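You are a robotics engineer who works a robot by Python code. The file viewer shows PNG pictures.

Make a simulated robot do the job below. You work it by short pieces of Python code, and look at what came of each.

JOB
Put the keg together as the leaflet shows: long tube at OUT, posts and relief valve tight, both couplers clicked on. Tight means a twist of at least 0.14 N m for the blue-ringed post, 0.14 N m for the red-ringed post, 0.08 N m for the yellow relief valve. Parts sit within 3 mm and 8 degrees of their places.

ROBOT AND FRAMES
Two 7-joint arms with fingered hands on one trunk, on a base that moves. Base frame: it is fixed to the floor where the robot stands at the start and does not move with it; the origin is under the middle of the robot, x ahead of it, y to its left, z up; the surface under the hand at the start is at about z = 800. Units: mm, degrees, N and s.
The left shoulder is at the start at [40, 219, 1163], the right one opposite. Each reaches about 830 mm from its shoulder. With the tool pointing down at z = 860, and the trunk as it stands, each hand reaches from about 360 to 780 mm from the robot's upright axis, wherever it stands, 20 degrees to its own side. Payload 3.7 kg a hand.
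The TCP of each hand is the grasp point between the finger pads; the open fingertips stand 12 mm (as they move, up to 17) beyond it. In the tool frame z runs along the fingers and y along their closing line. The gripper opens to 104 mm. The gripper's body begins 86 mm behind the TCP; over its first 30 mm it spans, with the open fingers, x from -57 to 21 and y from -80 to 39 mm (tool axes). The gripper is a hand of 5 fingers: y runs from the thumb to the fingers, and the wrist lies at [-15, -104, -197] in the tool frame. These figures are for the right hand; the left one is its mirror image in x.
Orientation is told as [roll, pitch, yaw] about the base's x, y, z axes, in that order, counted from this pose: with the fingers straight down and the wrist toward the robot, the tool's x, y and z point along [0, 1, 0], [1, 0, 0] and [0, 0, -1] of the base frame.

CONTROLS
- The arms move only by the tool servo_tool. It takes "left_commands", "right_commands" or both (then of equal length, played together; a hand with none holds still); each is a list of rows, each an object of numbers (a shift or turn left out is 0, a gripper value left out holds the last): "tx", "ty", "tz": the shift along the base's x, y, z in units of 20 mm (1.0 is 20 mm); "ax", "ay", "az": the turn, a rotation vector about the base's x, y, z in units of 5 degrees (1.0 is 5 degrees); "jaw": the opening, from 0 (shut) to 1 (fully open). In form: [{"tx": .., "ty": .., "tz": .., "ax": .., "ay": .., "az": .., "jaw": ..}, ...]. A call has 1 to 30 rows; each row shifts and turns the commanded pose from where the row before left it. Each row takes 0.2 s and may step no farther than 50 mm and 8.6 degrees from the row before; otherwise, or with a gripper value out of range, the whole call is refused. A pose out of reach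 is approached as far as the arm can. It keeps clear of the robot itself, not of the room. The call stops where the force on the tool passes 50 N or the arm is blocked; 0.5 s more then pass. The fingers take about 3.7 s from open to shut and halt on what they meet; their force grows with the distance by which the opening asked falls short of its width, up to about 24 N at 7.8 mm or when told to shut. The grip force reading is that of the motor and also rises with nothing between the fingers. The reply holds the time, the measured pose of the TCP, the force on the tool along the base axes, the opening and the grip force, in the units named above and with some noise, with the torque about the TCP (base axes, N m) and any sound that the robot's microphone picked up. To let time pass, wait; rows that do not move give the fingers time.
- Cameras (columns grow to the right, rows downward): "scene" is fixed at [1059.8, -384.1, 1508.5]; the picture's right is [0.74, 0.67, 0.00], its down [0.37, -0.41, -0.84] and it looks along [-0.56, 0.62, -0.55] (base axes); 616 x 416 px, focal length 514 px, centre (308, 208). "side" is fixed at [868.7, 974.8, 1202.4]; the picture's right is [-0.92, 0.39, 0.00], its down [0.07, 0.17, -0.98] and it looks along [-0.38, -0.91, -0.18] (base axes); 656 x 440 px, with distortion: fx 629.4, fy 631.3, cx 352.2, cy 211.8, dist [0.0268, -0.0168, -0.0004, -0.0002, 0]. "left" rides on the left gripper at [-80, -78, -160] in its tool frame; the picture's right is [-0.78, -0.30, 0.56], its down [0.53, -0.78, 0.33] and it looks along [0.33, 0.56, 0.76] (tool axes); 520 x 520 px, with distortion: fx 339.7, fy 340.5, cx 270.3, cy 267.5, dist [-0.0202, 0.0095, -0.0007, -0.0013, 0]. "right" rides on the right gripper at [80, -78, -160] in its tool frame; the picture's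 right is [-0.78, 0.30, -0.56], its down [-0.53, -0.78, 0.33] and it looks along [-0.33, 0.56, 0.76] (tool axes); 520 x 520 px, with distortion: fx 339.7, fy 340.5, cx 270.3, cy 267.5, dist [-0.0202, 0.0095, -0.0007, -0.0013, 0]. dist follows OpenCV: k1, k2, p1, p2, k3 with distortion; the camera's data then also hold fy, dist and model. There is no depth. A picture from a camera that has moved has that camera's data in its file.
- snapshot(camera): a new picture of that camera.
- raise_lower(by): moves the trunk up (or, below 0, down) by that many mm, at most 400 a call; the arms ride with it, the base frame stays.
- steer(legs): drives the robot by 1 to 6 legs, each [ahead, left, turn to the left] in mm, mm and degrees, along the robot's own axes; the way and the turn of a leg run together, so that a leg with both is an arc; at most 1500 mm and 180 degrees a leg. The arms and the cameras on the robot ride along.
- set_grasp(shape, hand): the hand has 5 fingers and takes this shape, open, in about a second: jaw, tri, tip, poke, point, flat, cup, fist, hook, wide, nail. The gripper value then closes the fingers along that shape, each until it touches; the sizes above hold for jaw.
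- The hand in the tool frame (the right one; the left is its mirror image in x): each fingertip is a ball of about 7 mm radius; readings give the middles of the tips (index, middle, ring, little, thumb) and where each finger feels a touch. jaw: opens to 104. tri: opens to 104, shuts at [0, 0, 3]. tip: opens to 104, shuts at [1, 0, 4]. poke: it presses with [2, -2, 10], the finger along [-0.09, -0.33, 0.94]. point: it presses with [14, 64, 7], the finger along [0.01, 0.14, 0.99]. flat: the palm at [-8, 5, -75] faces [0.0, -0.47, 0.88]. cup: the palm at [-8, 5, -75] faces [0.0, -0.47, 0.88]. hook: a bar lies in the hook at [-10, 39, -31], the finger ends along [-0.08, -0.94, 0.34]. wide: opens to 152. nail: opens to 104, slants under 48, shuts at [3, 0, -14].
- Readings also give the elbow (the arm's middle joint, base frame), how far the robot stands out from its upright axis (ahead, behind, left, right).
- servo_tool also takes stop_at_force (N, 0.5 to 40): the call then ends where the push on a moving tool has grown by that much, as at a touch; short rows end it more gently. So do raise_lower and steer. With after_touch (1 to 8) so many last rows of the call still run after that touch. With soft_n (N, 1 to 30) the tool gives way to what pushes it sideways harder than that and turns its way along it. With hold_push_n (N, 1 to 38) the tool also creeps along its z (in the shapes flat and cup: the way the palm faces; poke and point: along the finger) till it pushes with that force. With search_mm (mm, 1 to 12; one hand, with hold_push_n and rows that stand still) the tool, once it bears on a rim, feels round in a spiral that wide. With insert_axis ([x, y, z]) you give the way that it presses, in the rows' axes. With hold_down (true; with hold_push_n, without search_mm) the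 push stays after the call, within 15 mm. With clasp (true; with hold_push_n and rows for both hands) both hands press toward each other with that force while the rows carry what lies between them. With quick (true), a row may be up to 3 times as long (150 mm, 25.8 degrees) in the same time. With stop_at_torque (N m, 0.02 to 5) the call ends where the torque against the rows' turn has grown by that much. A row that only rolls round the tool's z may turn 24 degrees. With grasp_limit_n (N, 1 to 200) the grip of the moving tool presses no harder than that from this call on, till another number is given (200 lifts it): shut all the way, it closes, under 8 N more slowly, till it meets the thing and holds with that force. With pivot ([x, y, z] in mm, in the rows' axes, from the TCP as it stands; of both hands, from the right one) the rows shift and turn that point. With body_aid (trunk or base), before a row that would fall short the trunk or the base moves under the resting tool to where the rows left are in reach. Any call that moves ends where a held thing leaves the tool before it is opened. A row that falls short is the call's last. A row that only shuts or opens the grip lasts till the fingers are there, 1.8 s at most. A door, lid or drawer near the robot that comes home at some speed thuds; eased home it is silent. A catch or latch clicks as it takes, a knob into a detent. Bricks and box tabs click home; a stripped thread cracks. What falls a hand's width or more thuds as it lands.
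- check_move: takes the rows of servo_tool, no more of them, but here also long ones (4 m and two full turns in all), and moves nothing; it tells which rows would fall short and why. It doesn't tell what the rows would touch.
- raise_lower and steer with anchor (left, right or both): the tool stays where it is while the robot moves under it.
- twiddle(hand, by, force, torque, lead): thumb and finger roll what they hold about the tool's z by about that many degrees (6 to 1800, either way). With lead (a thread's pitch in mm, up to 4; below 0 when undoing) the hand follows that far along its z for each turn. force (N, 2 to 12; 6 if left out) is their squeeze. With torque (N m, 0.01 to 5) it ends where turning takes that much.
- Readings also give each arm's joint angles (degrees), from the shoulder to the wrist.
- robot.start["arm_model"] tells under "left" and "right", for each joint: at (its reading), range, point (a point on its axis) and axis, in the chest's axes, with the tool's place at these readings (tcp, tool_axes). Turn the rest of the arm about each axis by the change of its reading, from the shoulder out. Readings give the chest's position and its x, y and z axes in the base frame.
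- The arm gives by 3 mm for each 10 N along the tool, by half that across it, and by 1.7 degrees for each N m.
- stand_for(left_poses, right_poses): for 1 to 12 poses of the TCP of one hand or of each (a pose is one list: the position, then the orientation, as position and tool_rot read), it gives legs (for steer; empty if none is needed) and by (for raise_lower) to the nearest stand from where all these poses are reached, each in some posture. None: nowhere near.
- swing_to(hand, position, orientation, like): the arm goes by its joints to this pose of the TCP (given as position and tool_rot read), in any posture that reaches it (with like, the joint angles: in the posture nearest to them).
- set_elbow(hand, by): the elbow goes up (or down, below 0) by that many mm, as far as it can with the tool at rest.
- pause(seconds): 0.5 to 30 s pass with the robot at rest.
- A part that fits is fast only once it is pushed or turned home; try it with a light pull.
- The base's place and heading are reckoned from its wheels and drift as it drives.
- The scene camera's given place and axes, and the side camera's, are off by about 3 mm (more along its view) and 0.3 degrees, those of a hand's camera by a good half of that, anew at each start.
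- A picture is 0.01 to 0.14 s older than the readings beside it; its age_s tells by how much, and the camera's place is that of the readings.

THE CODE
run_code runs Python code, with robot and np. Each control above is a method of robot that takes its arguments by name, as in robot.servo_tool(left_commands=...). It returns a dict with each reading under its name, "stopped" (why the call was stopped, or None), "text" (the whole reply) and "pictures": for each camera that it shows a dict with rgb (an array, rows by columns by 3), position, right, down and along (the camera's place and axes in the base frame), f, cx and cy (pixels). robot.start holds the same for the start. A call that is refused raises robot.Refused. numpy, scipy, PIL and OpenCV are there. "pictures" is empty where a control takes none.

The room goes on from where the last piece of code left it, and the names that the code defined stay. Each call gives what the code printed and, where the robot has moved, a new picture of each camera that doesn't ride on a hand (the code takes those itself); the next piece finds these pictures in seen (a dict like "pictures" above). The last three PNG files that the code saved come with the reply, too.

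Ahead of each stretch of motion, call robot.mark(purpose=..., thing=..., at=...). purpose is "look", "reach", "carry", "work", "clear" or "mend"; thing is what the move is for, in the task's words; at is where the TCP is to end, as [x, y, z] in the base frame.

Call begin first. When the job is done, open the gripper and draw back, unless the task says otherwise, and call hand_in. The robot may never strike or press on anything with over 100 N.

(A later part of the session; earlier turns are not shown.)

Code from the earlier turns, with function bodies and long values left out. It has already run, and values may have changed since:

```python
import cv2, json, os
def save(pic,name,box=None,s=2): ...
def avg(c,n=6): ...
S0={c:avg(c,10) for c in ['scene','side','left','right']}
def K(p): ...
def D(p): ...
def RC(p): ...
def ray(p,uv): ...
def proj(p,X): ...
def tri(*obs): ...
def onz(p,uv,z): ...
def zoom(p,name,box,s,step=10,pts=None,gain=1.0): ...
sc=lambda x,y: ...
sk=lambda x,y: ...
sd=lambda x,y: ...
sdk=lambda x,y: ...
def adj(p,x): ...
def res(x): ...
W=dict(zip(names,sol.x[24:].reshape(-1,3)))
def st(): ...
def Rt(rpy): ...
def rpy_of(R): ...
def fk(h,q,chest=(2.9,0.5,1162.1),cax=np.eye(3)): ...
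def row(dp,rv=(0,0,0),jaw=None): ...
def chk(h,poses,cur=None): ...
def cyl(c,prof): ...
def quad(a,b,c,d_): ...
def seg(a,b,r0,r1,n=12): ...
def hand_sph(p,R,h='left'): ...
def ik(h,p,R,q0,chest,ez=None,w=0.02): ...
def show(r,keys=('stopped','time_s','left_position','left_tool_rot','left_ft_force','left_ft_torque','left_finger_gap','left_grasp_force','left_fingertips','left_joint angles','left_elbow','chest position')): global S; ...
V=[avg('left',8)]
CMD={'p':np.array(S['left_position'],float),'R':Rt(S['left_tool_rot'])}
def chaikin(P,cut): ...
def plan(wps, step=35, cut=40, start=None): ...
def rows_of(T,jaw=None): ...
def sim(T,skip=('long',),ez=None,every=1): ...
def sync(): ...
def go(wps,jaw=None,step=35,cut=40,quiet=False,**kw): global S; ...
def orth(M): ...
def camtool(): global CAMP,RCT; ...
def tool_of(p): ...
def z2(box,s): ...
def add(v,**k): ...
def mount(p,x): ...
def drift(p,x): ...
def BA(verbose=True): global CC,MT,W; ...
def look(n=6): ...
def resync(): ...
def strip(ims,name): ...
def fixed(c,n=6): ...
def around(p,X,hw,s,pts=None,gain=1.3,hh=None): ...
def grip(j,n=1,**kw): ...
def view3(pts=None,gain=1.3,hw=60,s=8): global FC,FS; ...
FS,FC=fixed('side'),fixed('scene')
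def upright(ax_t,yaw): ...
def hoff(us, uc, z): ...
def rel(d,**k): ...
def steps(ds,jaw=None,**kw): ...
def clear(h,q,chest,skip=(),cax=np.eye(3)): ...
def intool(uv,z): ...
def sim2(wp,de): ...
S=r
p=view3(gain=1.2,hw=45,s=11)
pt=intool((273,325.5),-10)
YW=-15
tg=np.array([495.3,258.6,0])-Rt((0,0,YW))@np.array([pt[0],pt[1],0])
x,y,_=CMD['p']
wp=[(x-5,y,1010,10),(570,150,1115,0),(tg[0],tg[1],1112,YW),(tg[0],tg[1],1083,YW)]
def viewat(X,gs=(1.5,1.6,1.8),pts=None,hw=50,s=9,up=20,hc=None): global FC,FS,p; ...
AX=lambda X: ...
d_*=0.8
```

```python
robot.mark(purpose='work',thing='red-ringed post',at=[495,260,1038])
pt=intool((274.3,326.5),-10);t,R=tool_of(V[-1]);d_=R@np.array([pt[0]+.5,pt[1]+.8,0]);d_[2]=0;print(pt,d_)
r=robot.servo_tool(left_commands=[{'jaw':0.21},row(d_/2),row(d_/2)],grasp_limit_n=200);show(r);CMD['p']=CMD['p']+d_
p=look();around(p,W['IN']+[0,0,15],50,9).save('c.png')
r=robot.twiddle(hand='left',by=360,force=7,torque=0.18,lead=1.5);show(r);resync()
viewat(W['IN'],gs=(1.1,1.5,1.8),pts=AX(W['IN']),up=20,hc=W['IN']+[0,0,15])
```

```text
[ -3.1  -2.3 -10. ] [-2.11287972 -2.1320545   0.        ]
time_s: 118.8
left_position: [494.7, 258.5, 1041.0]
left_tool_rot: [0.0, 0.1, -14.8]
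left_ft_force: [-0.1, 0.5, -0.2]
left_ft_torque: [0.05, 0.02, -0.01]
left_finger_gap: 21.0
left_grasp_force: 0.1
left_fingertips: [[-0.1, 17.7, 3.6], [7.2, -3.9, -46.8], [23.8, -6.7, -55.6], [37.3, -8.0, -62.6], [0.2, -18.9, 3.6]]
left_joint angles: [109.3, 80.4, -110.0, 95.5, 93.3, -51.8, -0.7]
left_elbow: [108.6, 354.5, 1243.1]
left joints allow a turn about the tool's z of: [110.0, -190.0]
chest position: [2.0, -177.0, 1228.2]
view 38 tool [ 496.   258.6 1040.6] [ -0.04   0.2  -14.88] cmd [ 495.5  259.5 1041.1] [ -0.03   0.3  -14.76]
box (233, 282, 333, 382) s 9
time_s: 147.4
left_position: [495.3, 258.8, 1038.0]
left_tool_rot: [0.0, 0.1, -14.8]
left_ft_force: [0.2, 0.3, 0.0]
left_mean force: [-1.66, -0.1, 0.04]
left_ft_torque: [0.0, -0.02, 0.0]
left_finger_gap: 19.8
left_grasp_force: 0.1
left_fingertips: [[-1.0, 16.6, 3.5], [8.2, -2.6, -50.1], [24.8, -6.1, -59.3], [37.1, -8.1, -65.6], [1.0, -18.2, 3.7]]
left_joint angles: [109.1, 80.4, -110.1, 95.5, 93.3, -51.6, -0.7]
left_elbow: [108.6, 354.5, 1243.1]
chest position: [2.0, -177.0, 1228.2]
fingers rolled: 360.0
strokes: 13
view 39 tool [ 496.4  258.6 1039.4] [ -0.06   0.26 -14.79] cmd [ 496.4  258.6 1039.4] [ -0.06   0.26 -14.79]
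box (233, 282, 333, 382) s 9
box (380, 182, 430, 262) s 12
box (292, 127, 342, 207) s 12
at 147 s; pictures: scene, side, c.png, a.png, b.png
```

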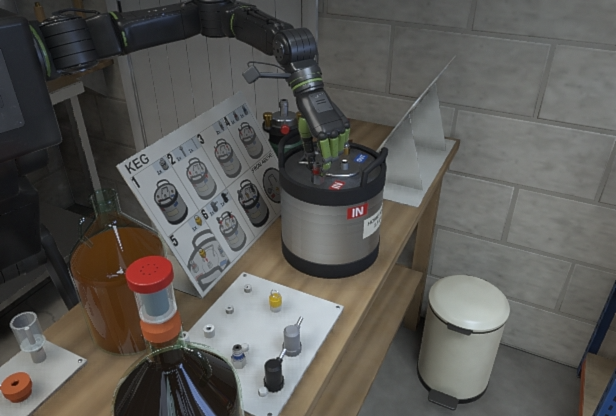

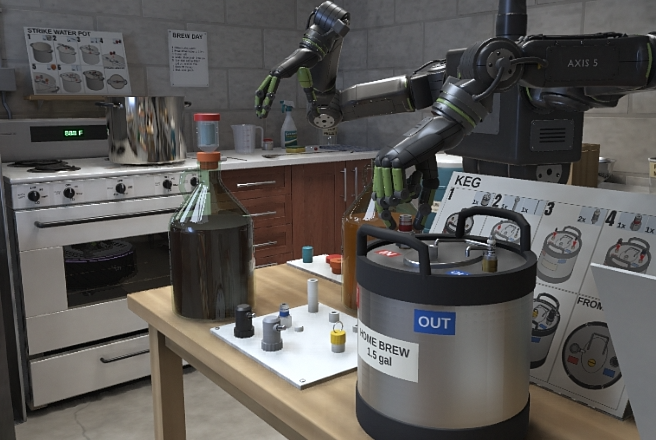

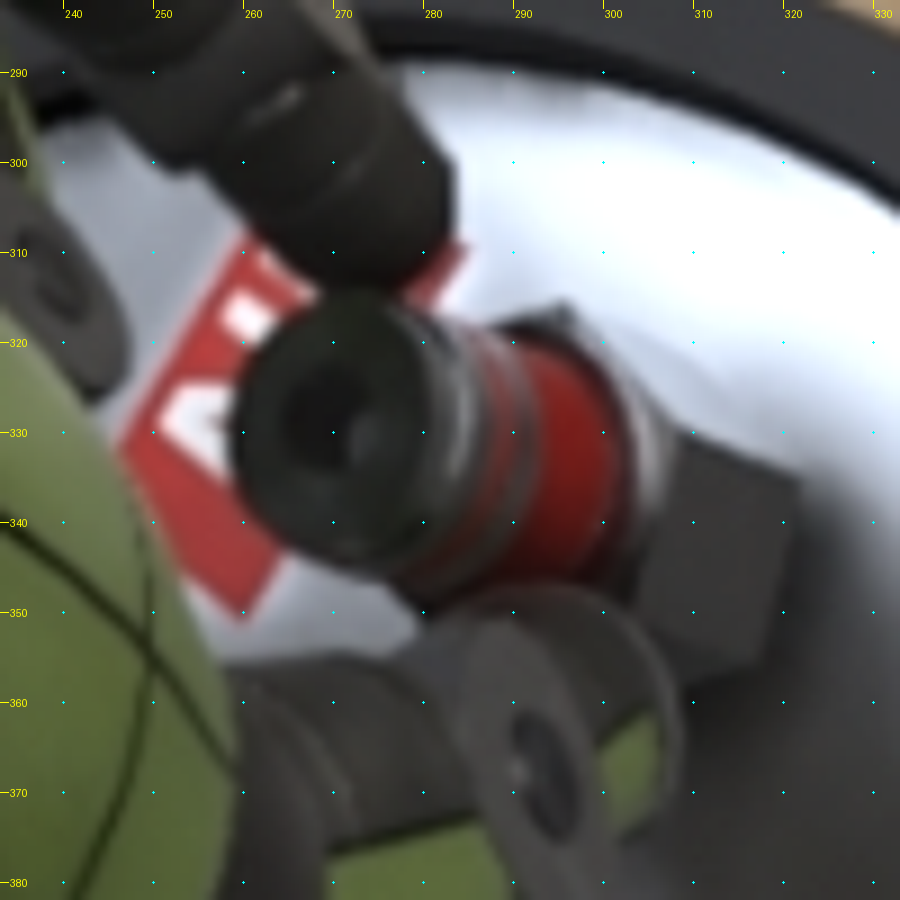

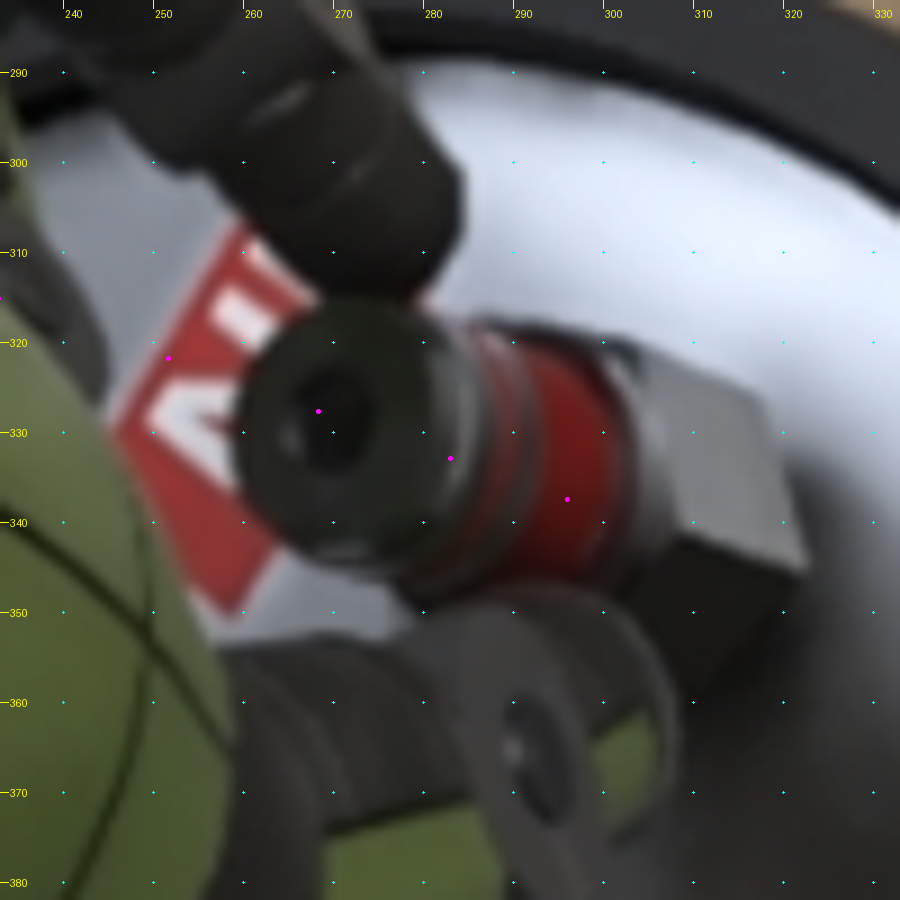

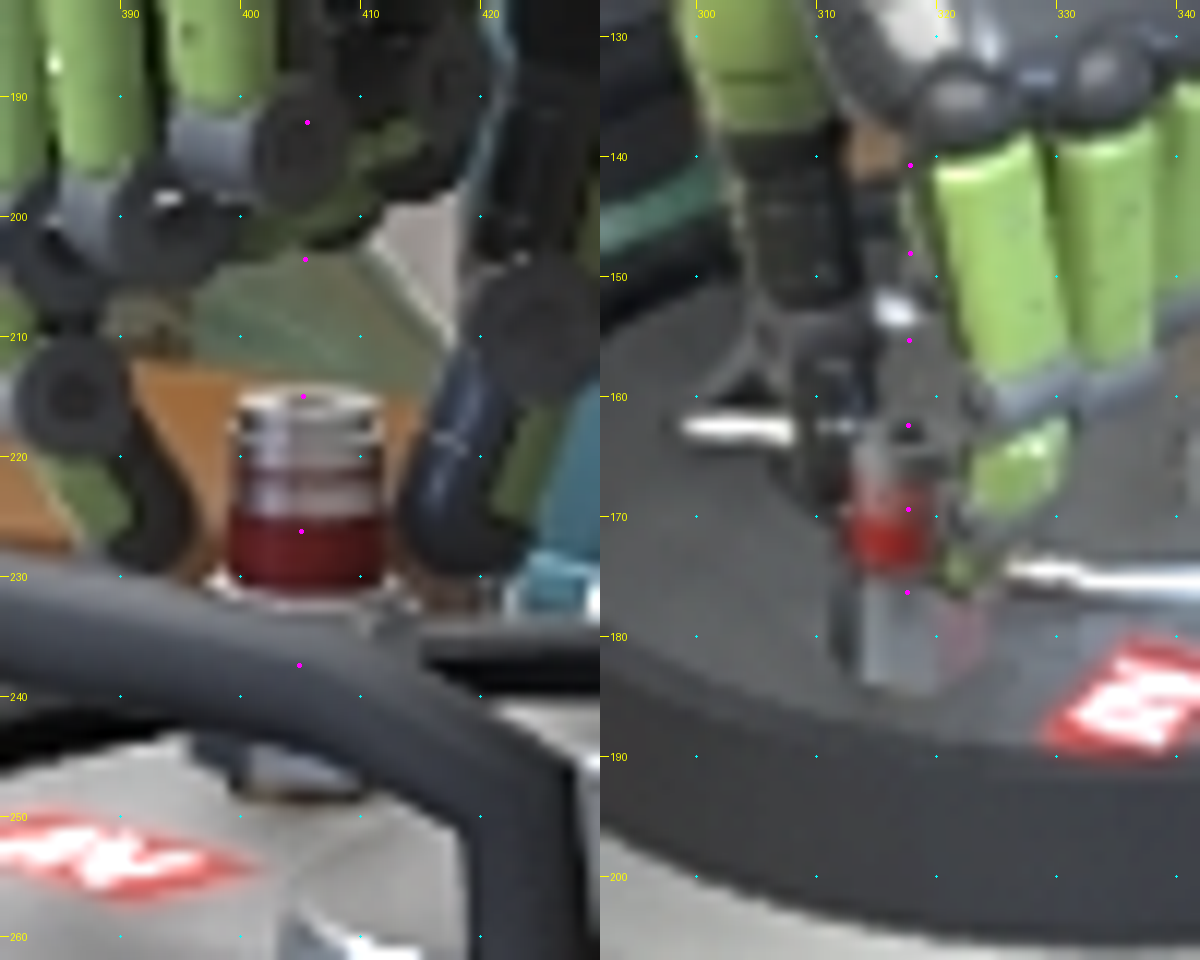

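```python
r=robot.twiddle(hand='left',by=720,force=8,torque=0.18,lead=1.5);show(r);resync()
viewat(W['IN'],gs=(1.1,1.5,1.8),pts=AX(W['IN']),up=20,hc=W['IN']+[0,0,15])
```

```text
time_s: 208.6
left_position: [505.4, 263.5, 1039.4]
left_tool_rot: [0.0, -0.8, -72.8]
left_ft_force: [0.0, 0.0, -0.7]
left_mean force: [0.81, 0.18, 0.08]
left_ft_torque: [-0.03, 0.0, -0.01]
left_finger_gap: 21.0
left_grasp_force: 0.1
left_fingertips: [[0.6, 17.8, 4.1], [8.6, -4.3, -48.4], [24.8, -7.5, -55.0], [35.7, -7.7, -61.7], [-0.6, -17.9, 3.1]]
left_joint angles: [69.7, 60.1, -50.4, 58.0, 106.9, -94.4, -75.3]
left_elbow: [202.8, 305.5, 1181.0]
chest position: [2.8, -176.3, 1227.4]
fingers rolled: 720.0
strokes: 21
view 40 tool [ 505.6  261.6 1040.4] [ -0.    -0.67 -72.89] cmd [ 505.6  261.6 1040.4] [ -0.    -0.67 -72.89]
box (249, 273, 349, 373) s 9
box (380, 182, 430, 262) s 12
box (292, 127, 342, 207) s 12
at 209 s; pictures: scene, side, a.png, b.png
```

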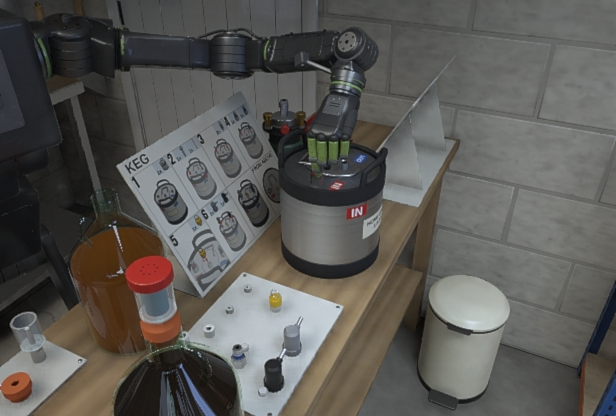

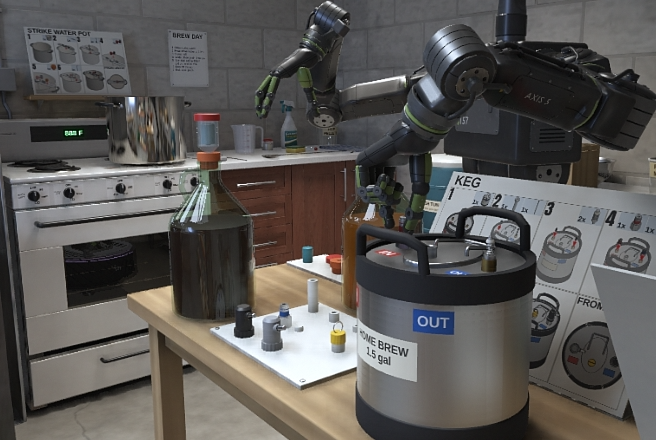

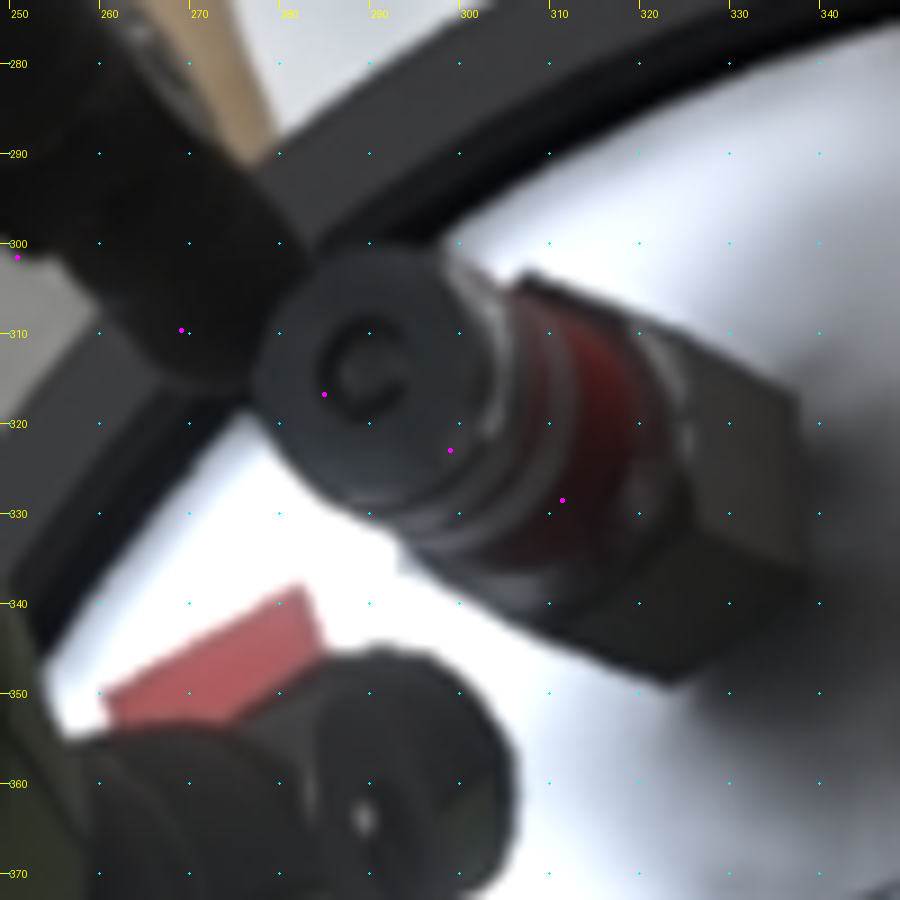

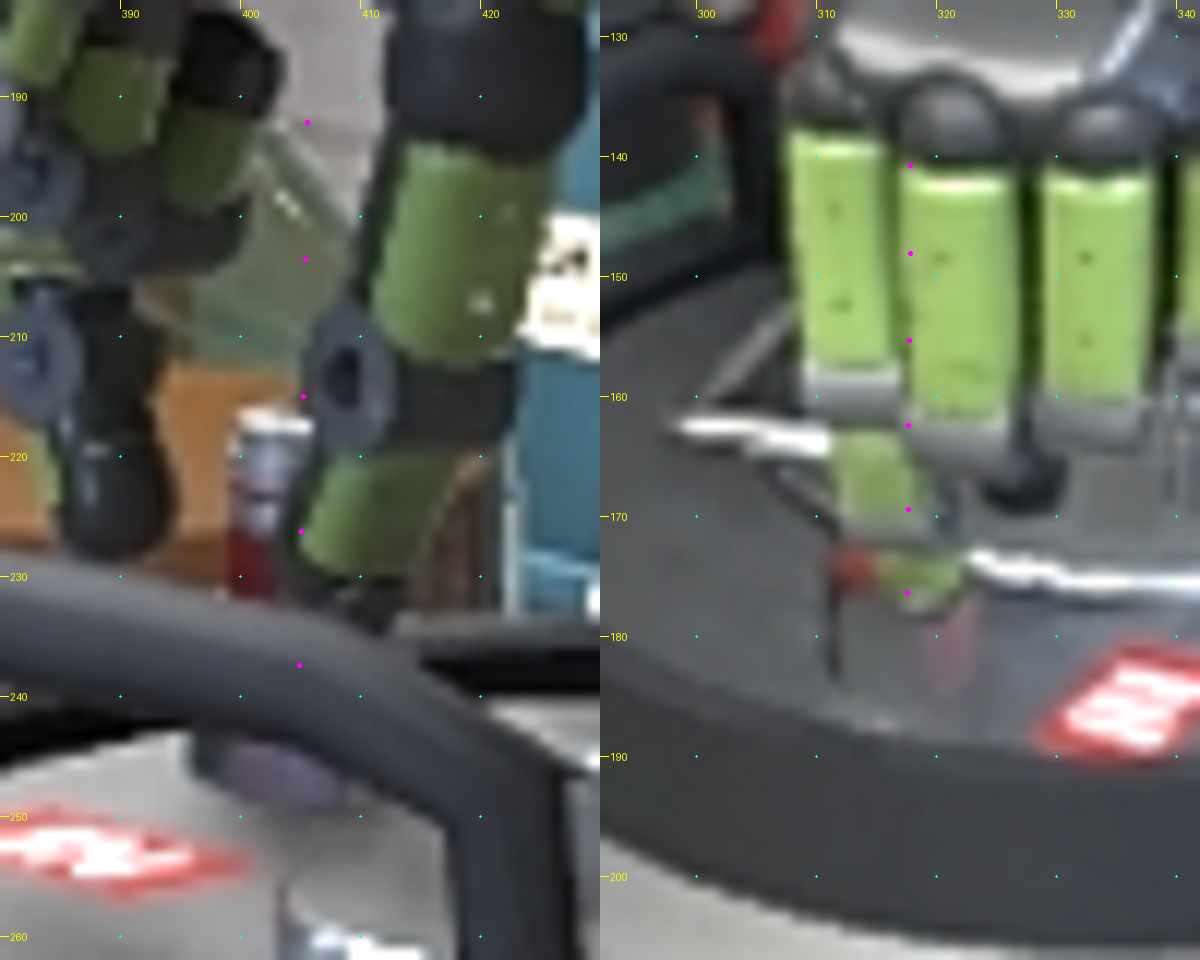

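```python
print(S['text'][-400:]); print([k for k in S if not k.startswith(('left','right'))])
c0=onz(p,(289.2,314),1047);print('post top',c0)
cs=np.array([onz(p,u,1005.5) for u in [(337.8,317),(339,337.5),(323.6,349.5)]]);print(cs)
for a_,b_ in zip(cs[:-1],cs[1:]): print(np.degrees(np.arctan2(*(b_-a_)[1::-1]))%60,np.linalg.norm(b_-a_))
print('hex centre',cs[0]+cs[2]-cs[1])
def shift(c,box,new):
    g=lambda a:cv2.cvtColor(a[box[1]:box[3],box[0]:box[2]],cv2.COLOR_RGB2GRAY).astype(np.float32)
    M=np.eye(2,3,dtype=np.float32);cv2.findTransformECC(g(S0[c]['rgb']),g(new['rgb']),M,cv2.MOTION_TRANSLATION);return M[:,2].round(2)
print('keg label shift side',shift('side',(405,303,465,342),FS),'scene',shift('scene',(342,200,374,226),FC))
save(p,'a.png',s=2)
```

```text
, -59.8, 1.2]]
right_joint angles: [75.2, 36.6, -42.4, 118.4, 57.3, -115.0, 57.0]
right_elbow: [300.6, -573.6, 1172.8]
trunk travel left (down, up): [-466.0, 5.0]
robot x, y, heading: [0.7, -179.8, 0.1]
stands out: [573.0, 293.0, 599.0, 472.0]
chest position: [2.8, -176.3, 1227.4]
chest axes: [[1.0, 0.0038, -0.0027], [-0.0038, 1.0, -0.0012], [0.0027, 0.0012, 1.0]]
fingers rolled: 720.0
strokes: 21
['stopped', 'text', 'time_s', 'trunk travel left (down, up)', 'robot x, y, heading', 'stands out', 'chest position', 'chest axes', 'fingers rolled', 'strokes', 'pictures']
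post top [ 494.2  256.9 1047. ]
[[ 483.3  250.9 1005.5]
 [ 484.3  263.7 1005.5]
 [ 495.4  269.1 1005.5]]
25.53284093861072 12.83900307656321
25.942295489871885 12.343824366864574
hex centre [ 494.4  256.3 1005.5]
keg label shift side [-1.18 -0.46] scene [-0.59  0.32]
at 209 s; pictures: a.png
```

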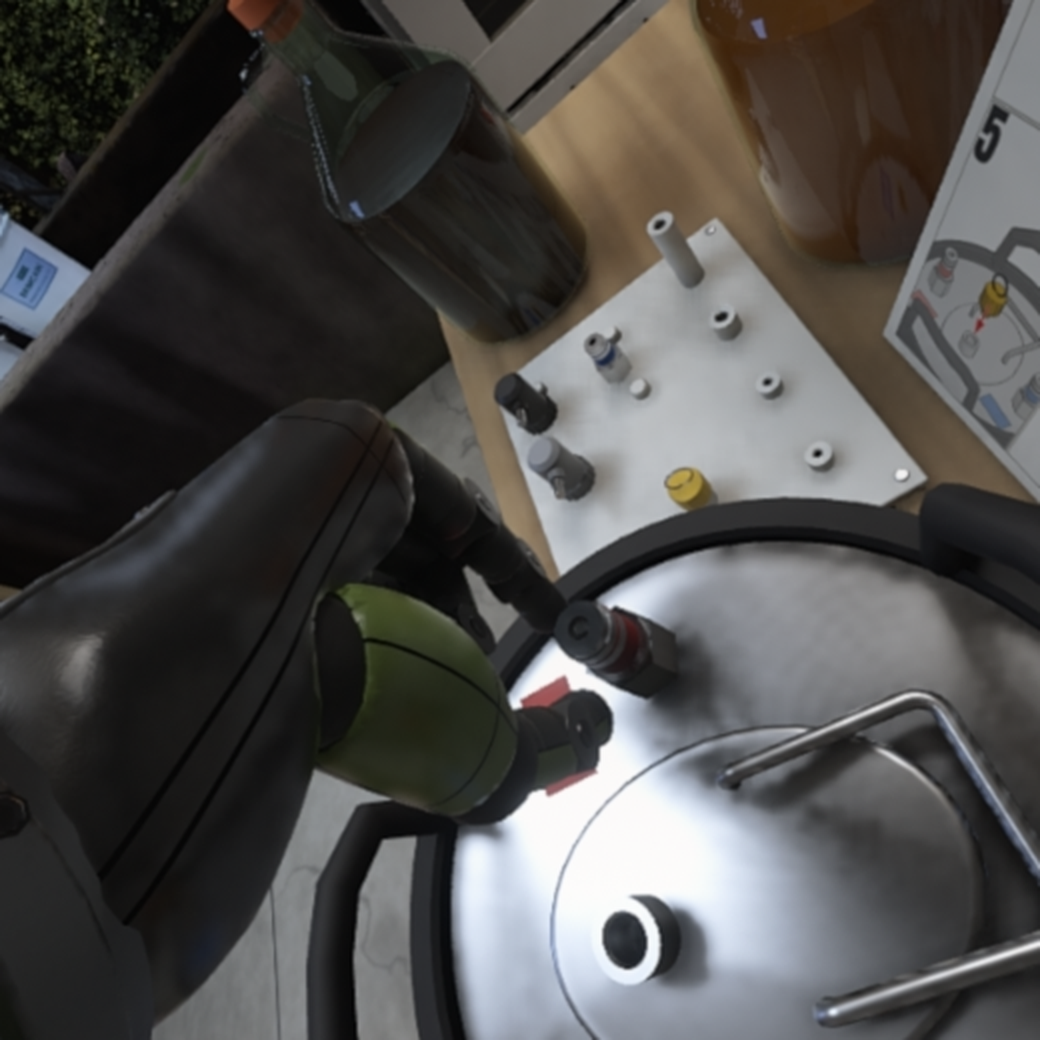

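```python
robot.mark(purpose='work',thing='red-ringed post',at=[495,257,1021])
IN2=np.array([494.3,256.7,1020.])
go([(495,256.7,1042,-40),(495,256.7,1040,-4.3)],jaw=0.36,step=30,cut=10,quiet=True)
p=look();print(clear('left',S['left_joint angles'],np.array(S['chest position']),('long',))[:4],S['left_elbow'])
around(p,IN2+[0,0,15],50,9,pts=[IN2+[0,0,27],IN2-[0,0,14.5]]).save('a.png')
```

```text
view 41 tool [ 496.1  258.  1039.8] [-0.11  0.1  -4.36] cmd [ 495.   256.7 1040. ] [ 0.   0.  -4.3]
[(43, 'fing', 'handles'), (67, 'fing', 'keg'), (77, 'palm', 'handles'), (78, 'upper', 'leaf')] [106.8, 351.0, 1197.6]
box (235, 282, 335, 382) s 9
at 212 s; pictures: scene, side, a.png
```

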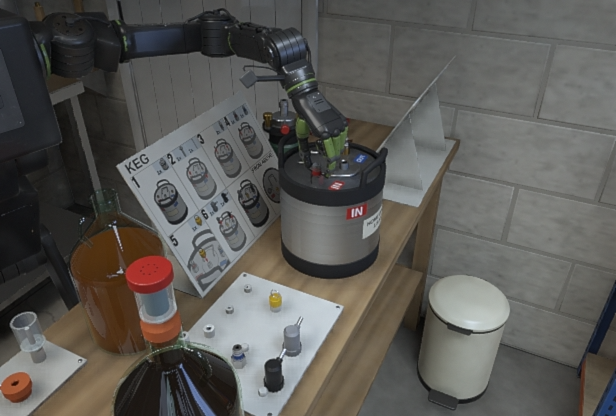

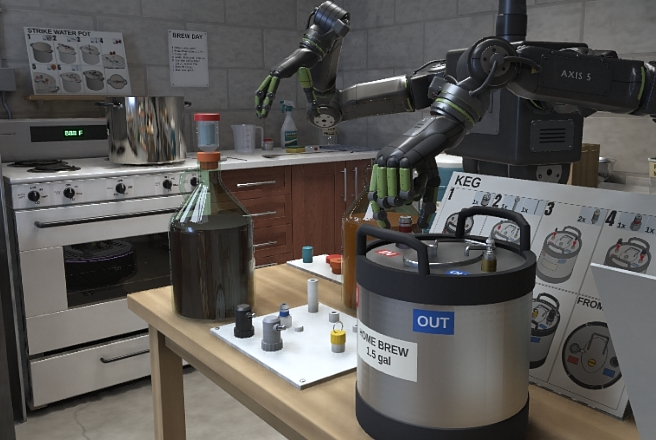

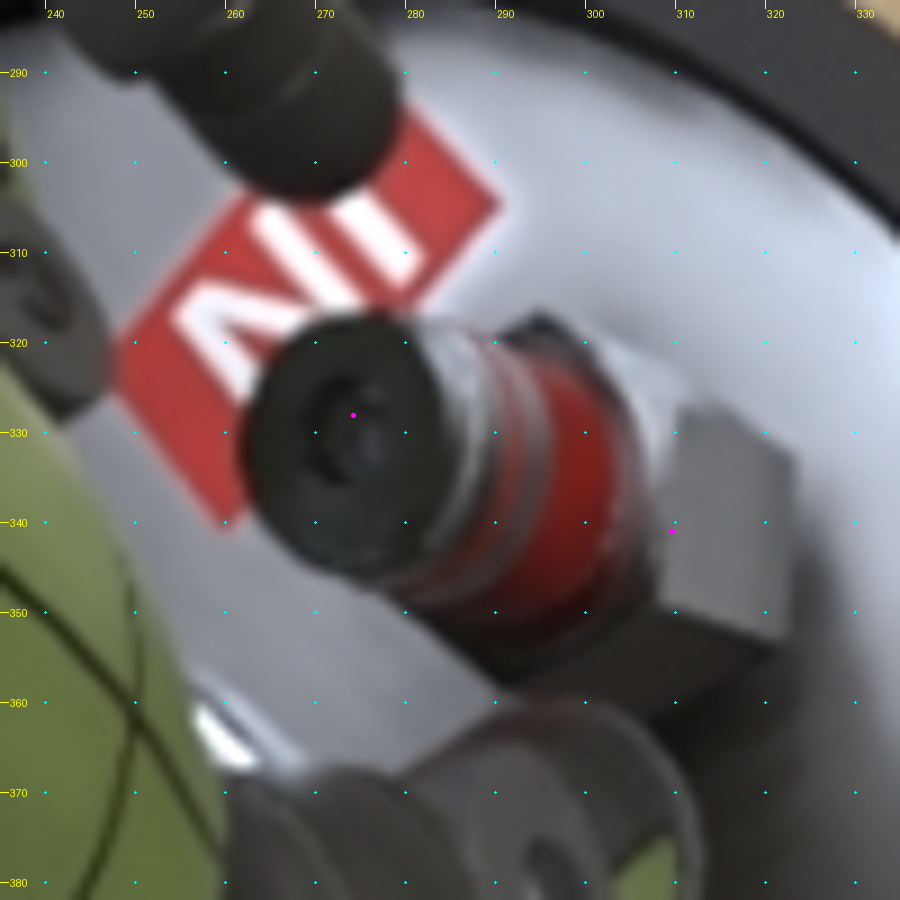

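```python
pt=intool((273,330),-7.2);t,R=tool_of(V[-1]);d_=R@np.array([pt[0]+.2,pt[1]+.8,0]);d_[2]=-18.5;print(pt,d_)
rel(d_,step=9,stop_at_force=4,quiet=True)
p=look();around(p,IN2+[0,0,5],55,8).save('c.png')
grip(0,2,grasp_limit_n=20)
viewat(IN2,gs=(1.3,1.5,1.8),up=10,hc=IN2+[0,0,5],hw=55,s=8)
```

```text
[-0.3 -2.3 -7.2] [-1.50325790e+00  1.44288859e-02 -1.85000000e+01]
view 42 tool [ 493.5  256.4 1022.3] [-0.11  0.16 -4.42] cmd [ 493.5  256.7 1021.5] [ 0.   0.  -4.3]
box (219, 272, 329, 382) s 8
time_s: 214.7
left_position: [495.1, 258.1, 1021.2]
left_tool_rot: [0.0, 0.1, -4.2]
left_ft_force: [-1.4, -2.4, 0.3]
left_mean force: [-0.65, -0.68, 0.6]
left_ft_torque: [-0.03, -0.05, 0.02]
left_finger_gap: 18.6
left_grasp_force: 20.2
left_fingertips: [[-4.1, 15.4, 3.5], [8.3, -4.0, -54.3], [25.0, -6.8, -61.5], [35.4, -7.1, -67.0], [-1.2, -17.5, 3.0]]
left_touch: [[-3.4, 12.0, 4.4], -, -, -, [0.1, -13.6, 3.3]]
left_joint angles: [55.7, 79.6, -52.1, 100.0, 75.3, -59.1, 16.0]
left_elbow: [103.5, 352.5, 1196.5]
left joints allow a turn about the tool's z of: [110.0, -180.0]
chest position: [1.8, -177.2, 1228.4]
view 43 tool [ 493.1  256.7 1021.9] [-0.1   0.18 -4.34] cmd [ 493.5  256.7 1021.5] [ 0.   0.  -4.3]
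box (219, 271, 329, 381) s 8
box (379, 189, 429, 269) s 12
box (291, 132, 341, 212) s 12
at 215 s; pictures: scene, side, c.png, a.png, b.png
```

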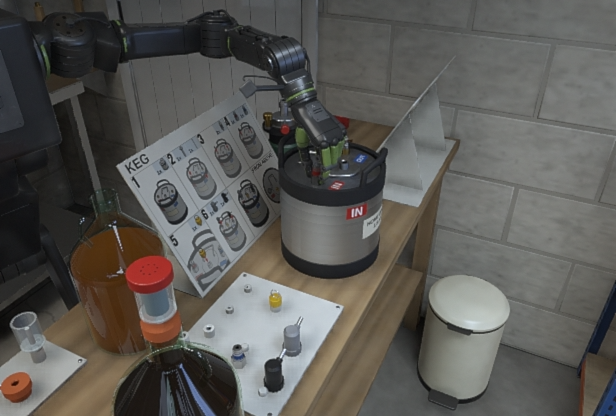

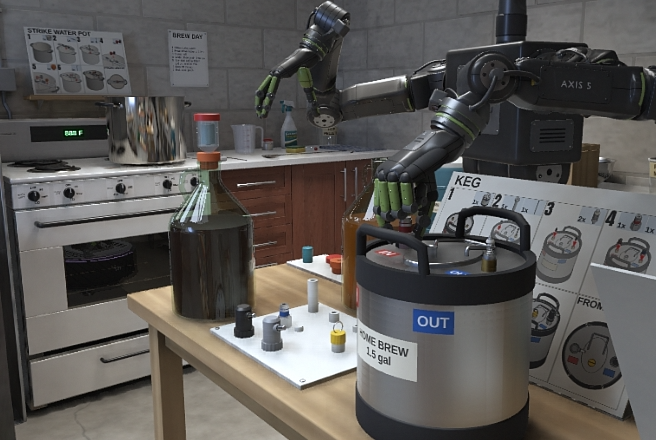

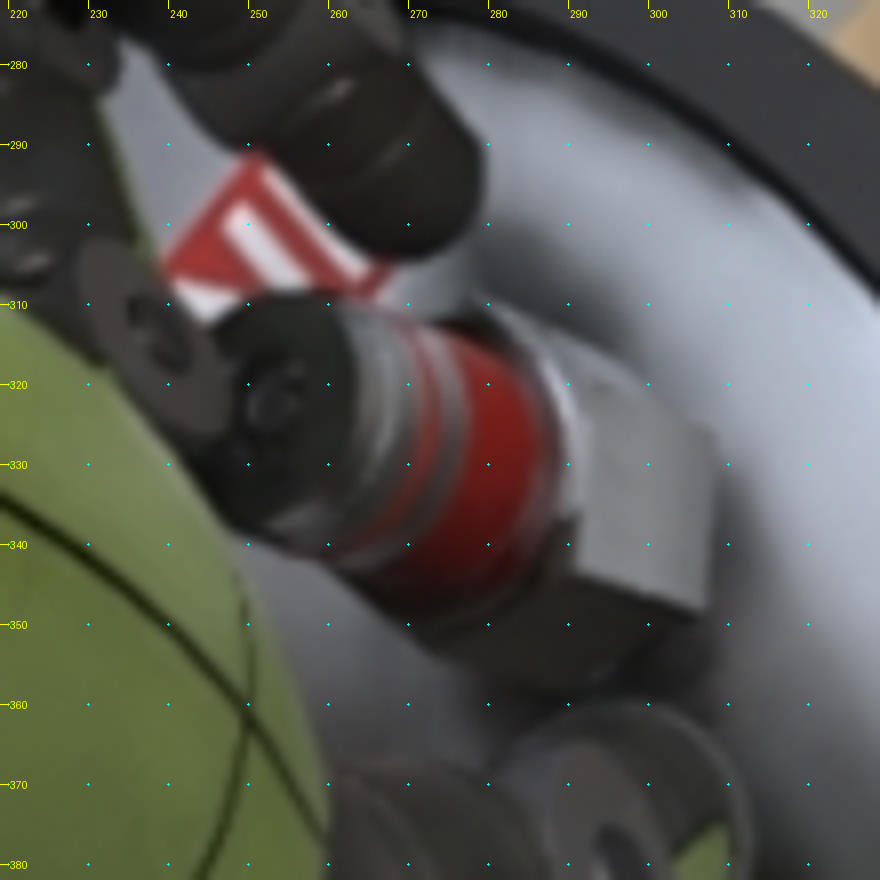

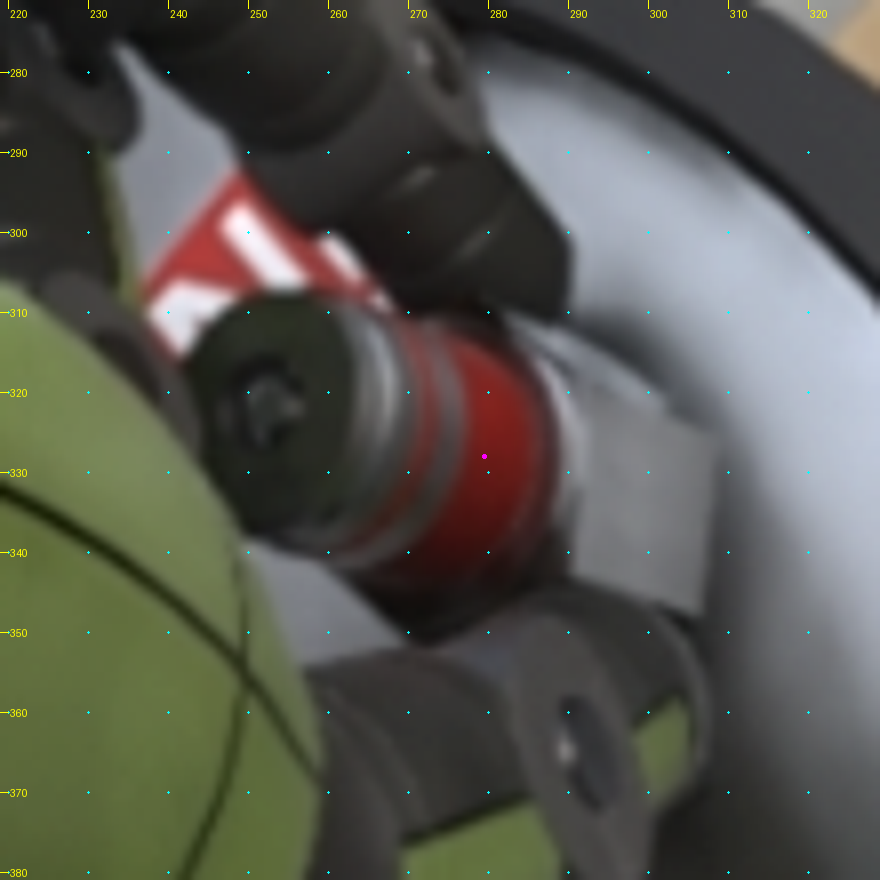

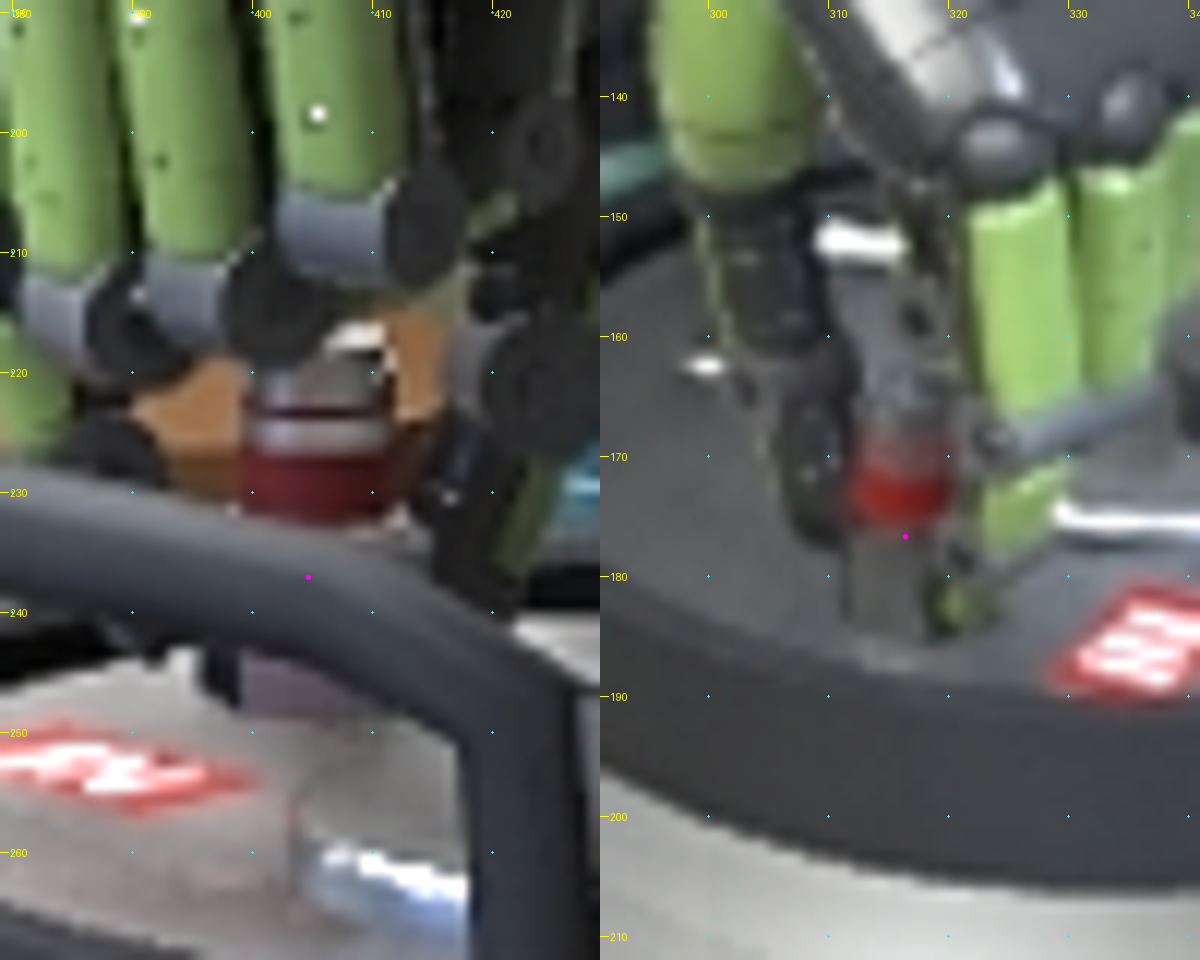

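```python
def turn(deg,n,**kw):
    r=robot.servo_tool(left_commands=[row((0,0,0),(0,0,-deg))]*n,**kw);show(r);resync();return r
turn(1.5,20,stop_at_torque=0.18)
viewat(IN2,gs=(1.3,1.5,1.8),up=10,hc=IN2+[0,0,5],hw=55,s=8)
```

```text
time_s: 220.9
left_position: [494.4, 257.8, 1022.3]
left_tool_rot: [0.2, 0.1, -33.7]
left_ft_force: [-0.5, 0.1, 1.4]
left_ft_torque: [-0.01, 0.0, 0.21]
left_finger_gap: 17.9
left_grasp_force: 20.3
left_fingertips: [[-0.1, 15.7, 4.3], [8.6, -2.5, -59.8], [24.7, -5.2, -65.5], [36.2, -5.4, -70.8], [0.0, -16.6, 3.1]]
left_touch: [[0.0, 11.3, 4.5], -, -, -, [0.6, -13.4, 2.5]]
left_joint angles: [58.6, 76.4, -52.7, 87.2, 99.6, -62.9, -29.3]
left_elbow: [121.3, 345.2, 1192.2]
left joints allow a turn about the tool's z of: [80.0, -210.0]
chest position: [1.9, -177.1, 1228.5]
view 44 tool [ 494.9  255.7 1022.3] [  0.12   0.04 -33.83] cmd [ 494.9  255.7 1022.3] [  0.12   0.04 -33.83]
box (220, 275, 330, 385) s 8
box (379, 189, 429, 269) s 12
box (291, 132, 341, 212) s 12
at 221 s; pictures: scene, side, a.png, b.png
```

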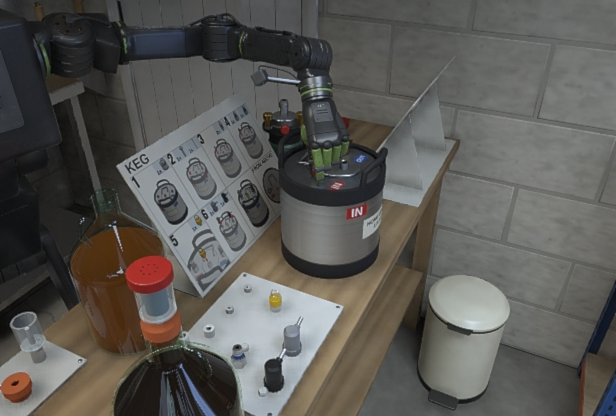

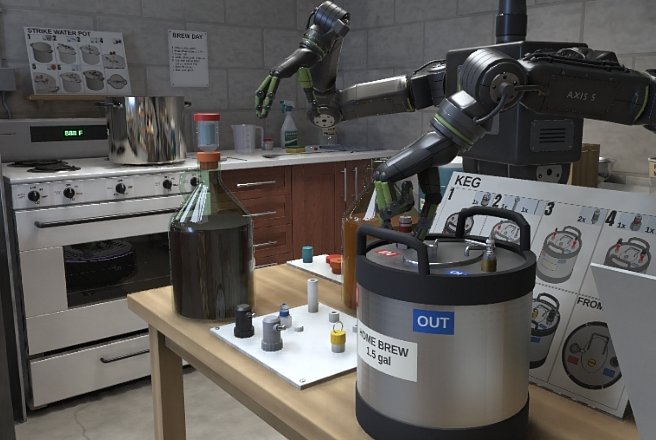

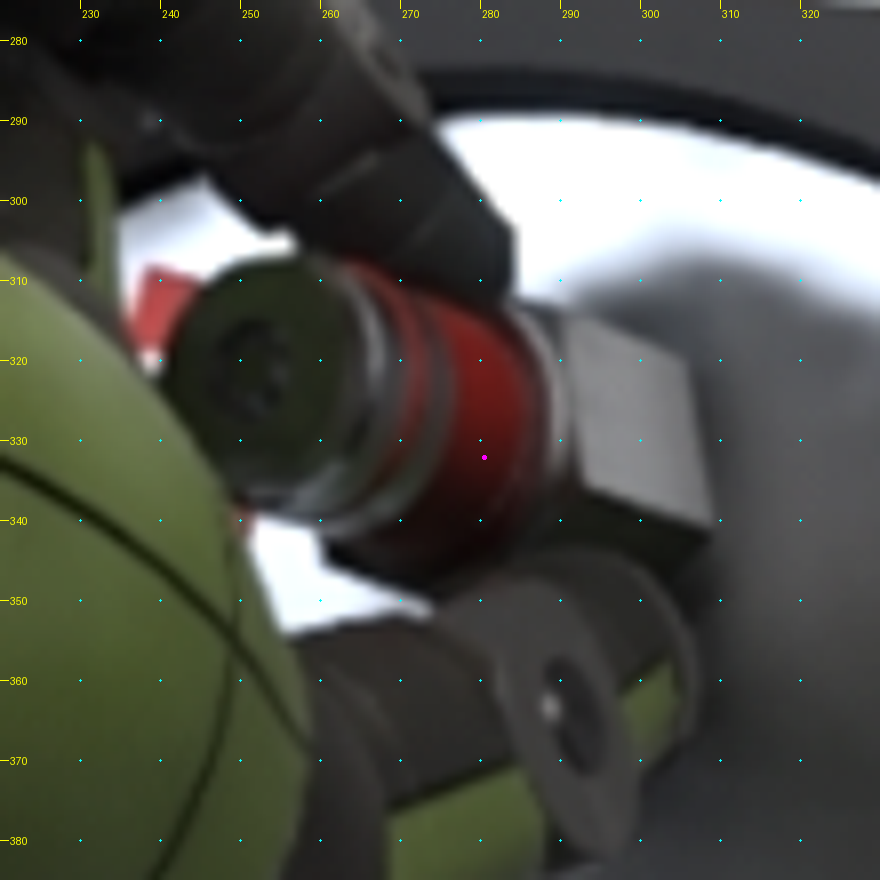

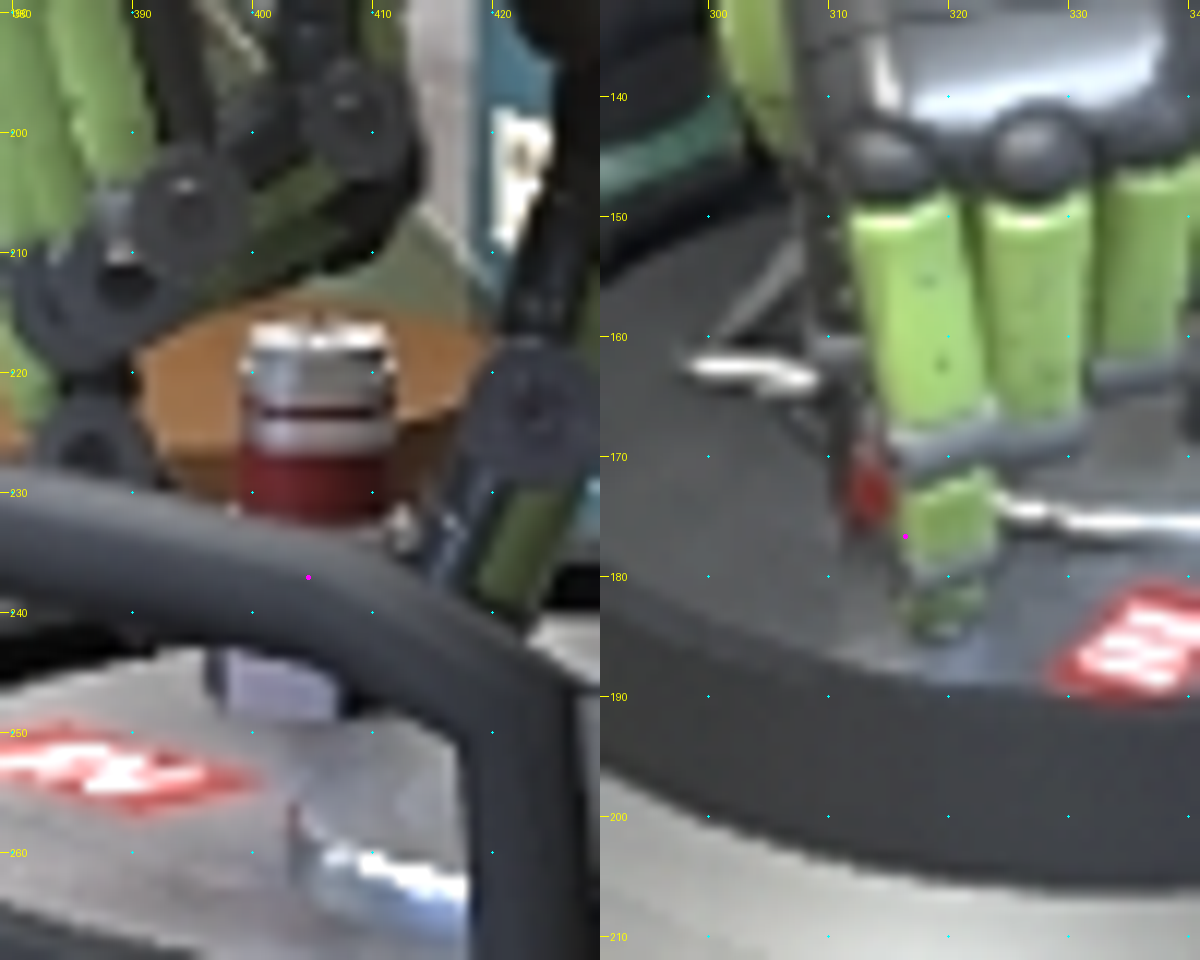

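```python
def tq(n=4):
    global S
    o=[]
    for i in range(n):
        S=robot.pause(seconds=0.5);o.append(S['left_ft_torque']+S['left_mean force'])
        ex=[k for k in S if not k.startswith(('left','right')) and k not in ('stopped','text','time_s','trunk travel left (down, up)','robot x, y, heading','stands out','chest position','chest axes','pictures')]
        if ex: print({k:S[k] for k in ex})
    o=np.array(o);print('Tz',o[:,2],'mean',o.mean(0).round(3));return o.mean(0)
tq(4)
def hexang(us,z=1005.5):
    cs=np.array([onz(p,u,z) for u in us])
    print([(round(np.degrees(np.arctan2(*(b_-a_)[1::-1]))%60,1),round(np.linalg.norm(b_-a_),1)) for a_,b_ in zip(cs[:-1],cs[1:])])
hexang([(305.8,320),(309,341)])
```

```text
Tz [0.24 0.2  0.23 0.22] mean [-0.018 -0.02   0.222 -1.472 -1.182  1.07 ]
[(np.float64(12.2), np.float64(12.8))]
at 223 s; pictures: scene, side
```

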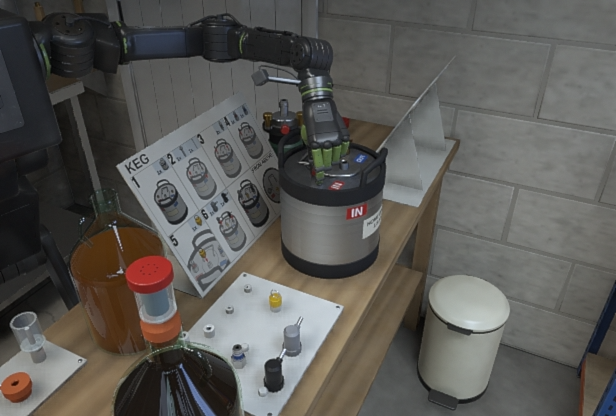

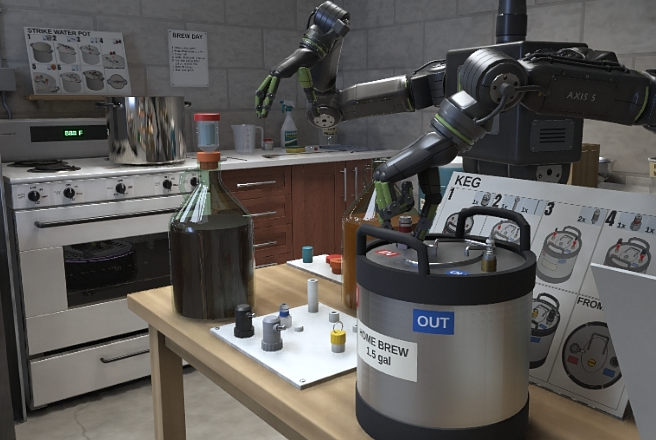

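```python
robot.mark(purpose='clear',thing='red-ringed post',at=[495,256,1090])
r=robot.servo_tool(left_commands=[{'jaw':0.34}]);S=r;print(r['left_ft_torque'],r['left_finger_gap'])
p=look();around(p,IN2+[0,0,5],55,8).save('c.png')
robot.mark(purpose='reach',thing='blue-ringed post',at=[577,-32,839])
x,y,_=CMD['p']
go([(x,y,1085,-30)],step=25,quiet=True)
r=robot.set_elbow(hand='left',by=1258-S['left_elbow'][2]);S=r;print(r['left_elbow'],r['left_joint angles']);resync()
X=W['blue']
wp=[(572,0,1075,5),(X[0],X[1],960,8),(X[0],X[1],868,8)]
sim(plan(wp+[(X[0],X[1],839,8)],cut=60));go(wp,step=32,cut=60)
p=look();print(clear('left',S['left_joint angles'],np.array(S['chest position']),('long',))[:5])
around(p,X,40,12,pts=[X-[0,0,z] for z in (0,10,20,41.5)],gain=1.).save('a.png')
```

```text
[0.01, 0.02, -0.03] 35.2
view 45 tool [ 493.1  256.7 1020.2] [ 2.000e-02  4.000e-02 -3.432e+01] cmd [ 494.9  255.7 1022.3] [  0.12   0.04 -33.83]
box (217, 271, 327, 381) s 8
[119.4, 349.1, 1252.3] [108.8, 78.4, -102.5, 87.8, 108.1, -61.7, -24.7]
worst ((36, 'fore', 'amber'), [577.0, -32.0, 839.0, 0.0, 0.0, 8.0], np.float64(0.0)) end [(36, 'fore', 'amber'), (36, 'palm', 'amber'), (48, 'cam', 'amber')] elbow [ 324.  176. 1183.]
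time_s: 232.0
left_position: [577.1, -32.1, 867.1]
left_tool_rot: [0.2, 0.2, 7.9]
left_ft_force: [0.0, 0.1, -0.3]
left_ft_torque: [-0.04, -0.02, 0.03]
left_finger_gap: 35.2
left_grasp_force: 0.0
left_fingertips: [[-0.1, 25.6, 3.8], [8.9, -4.1, -46.6], [24.9, -7.3, -54.2], [37.5, -7.8, -62.6], [-0.4, -25.7, 3.3]]
left_joint angles: [87.2, 29.4, -116.5, 88.7, 45.0, -55.2, 91.1]
left_elbow: [322.8, 181.3, 1206.2]
left joints allow a turn about the tool's z of: [40.0, -100.0]
chest position: [4.0, -177.2, 1226.8]
view 46 tool [578.2 -32.  869.9] [0.13 0.1  7.76] cmd [577.2 -31.9 868. ] [0. 0. 8.]
[(53, 'palm', 'amber'), (56, 'fore', 'amber'), (59, 'cam', 'amber'), (77, 'cam', 'dark'), (81, 'palm', 'dark')]
box (257, 297, 337, 377) s 12
at 232 s; pictures: scene, side, c.png, a.png
```

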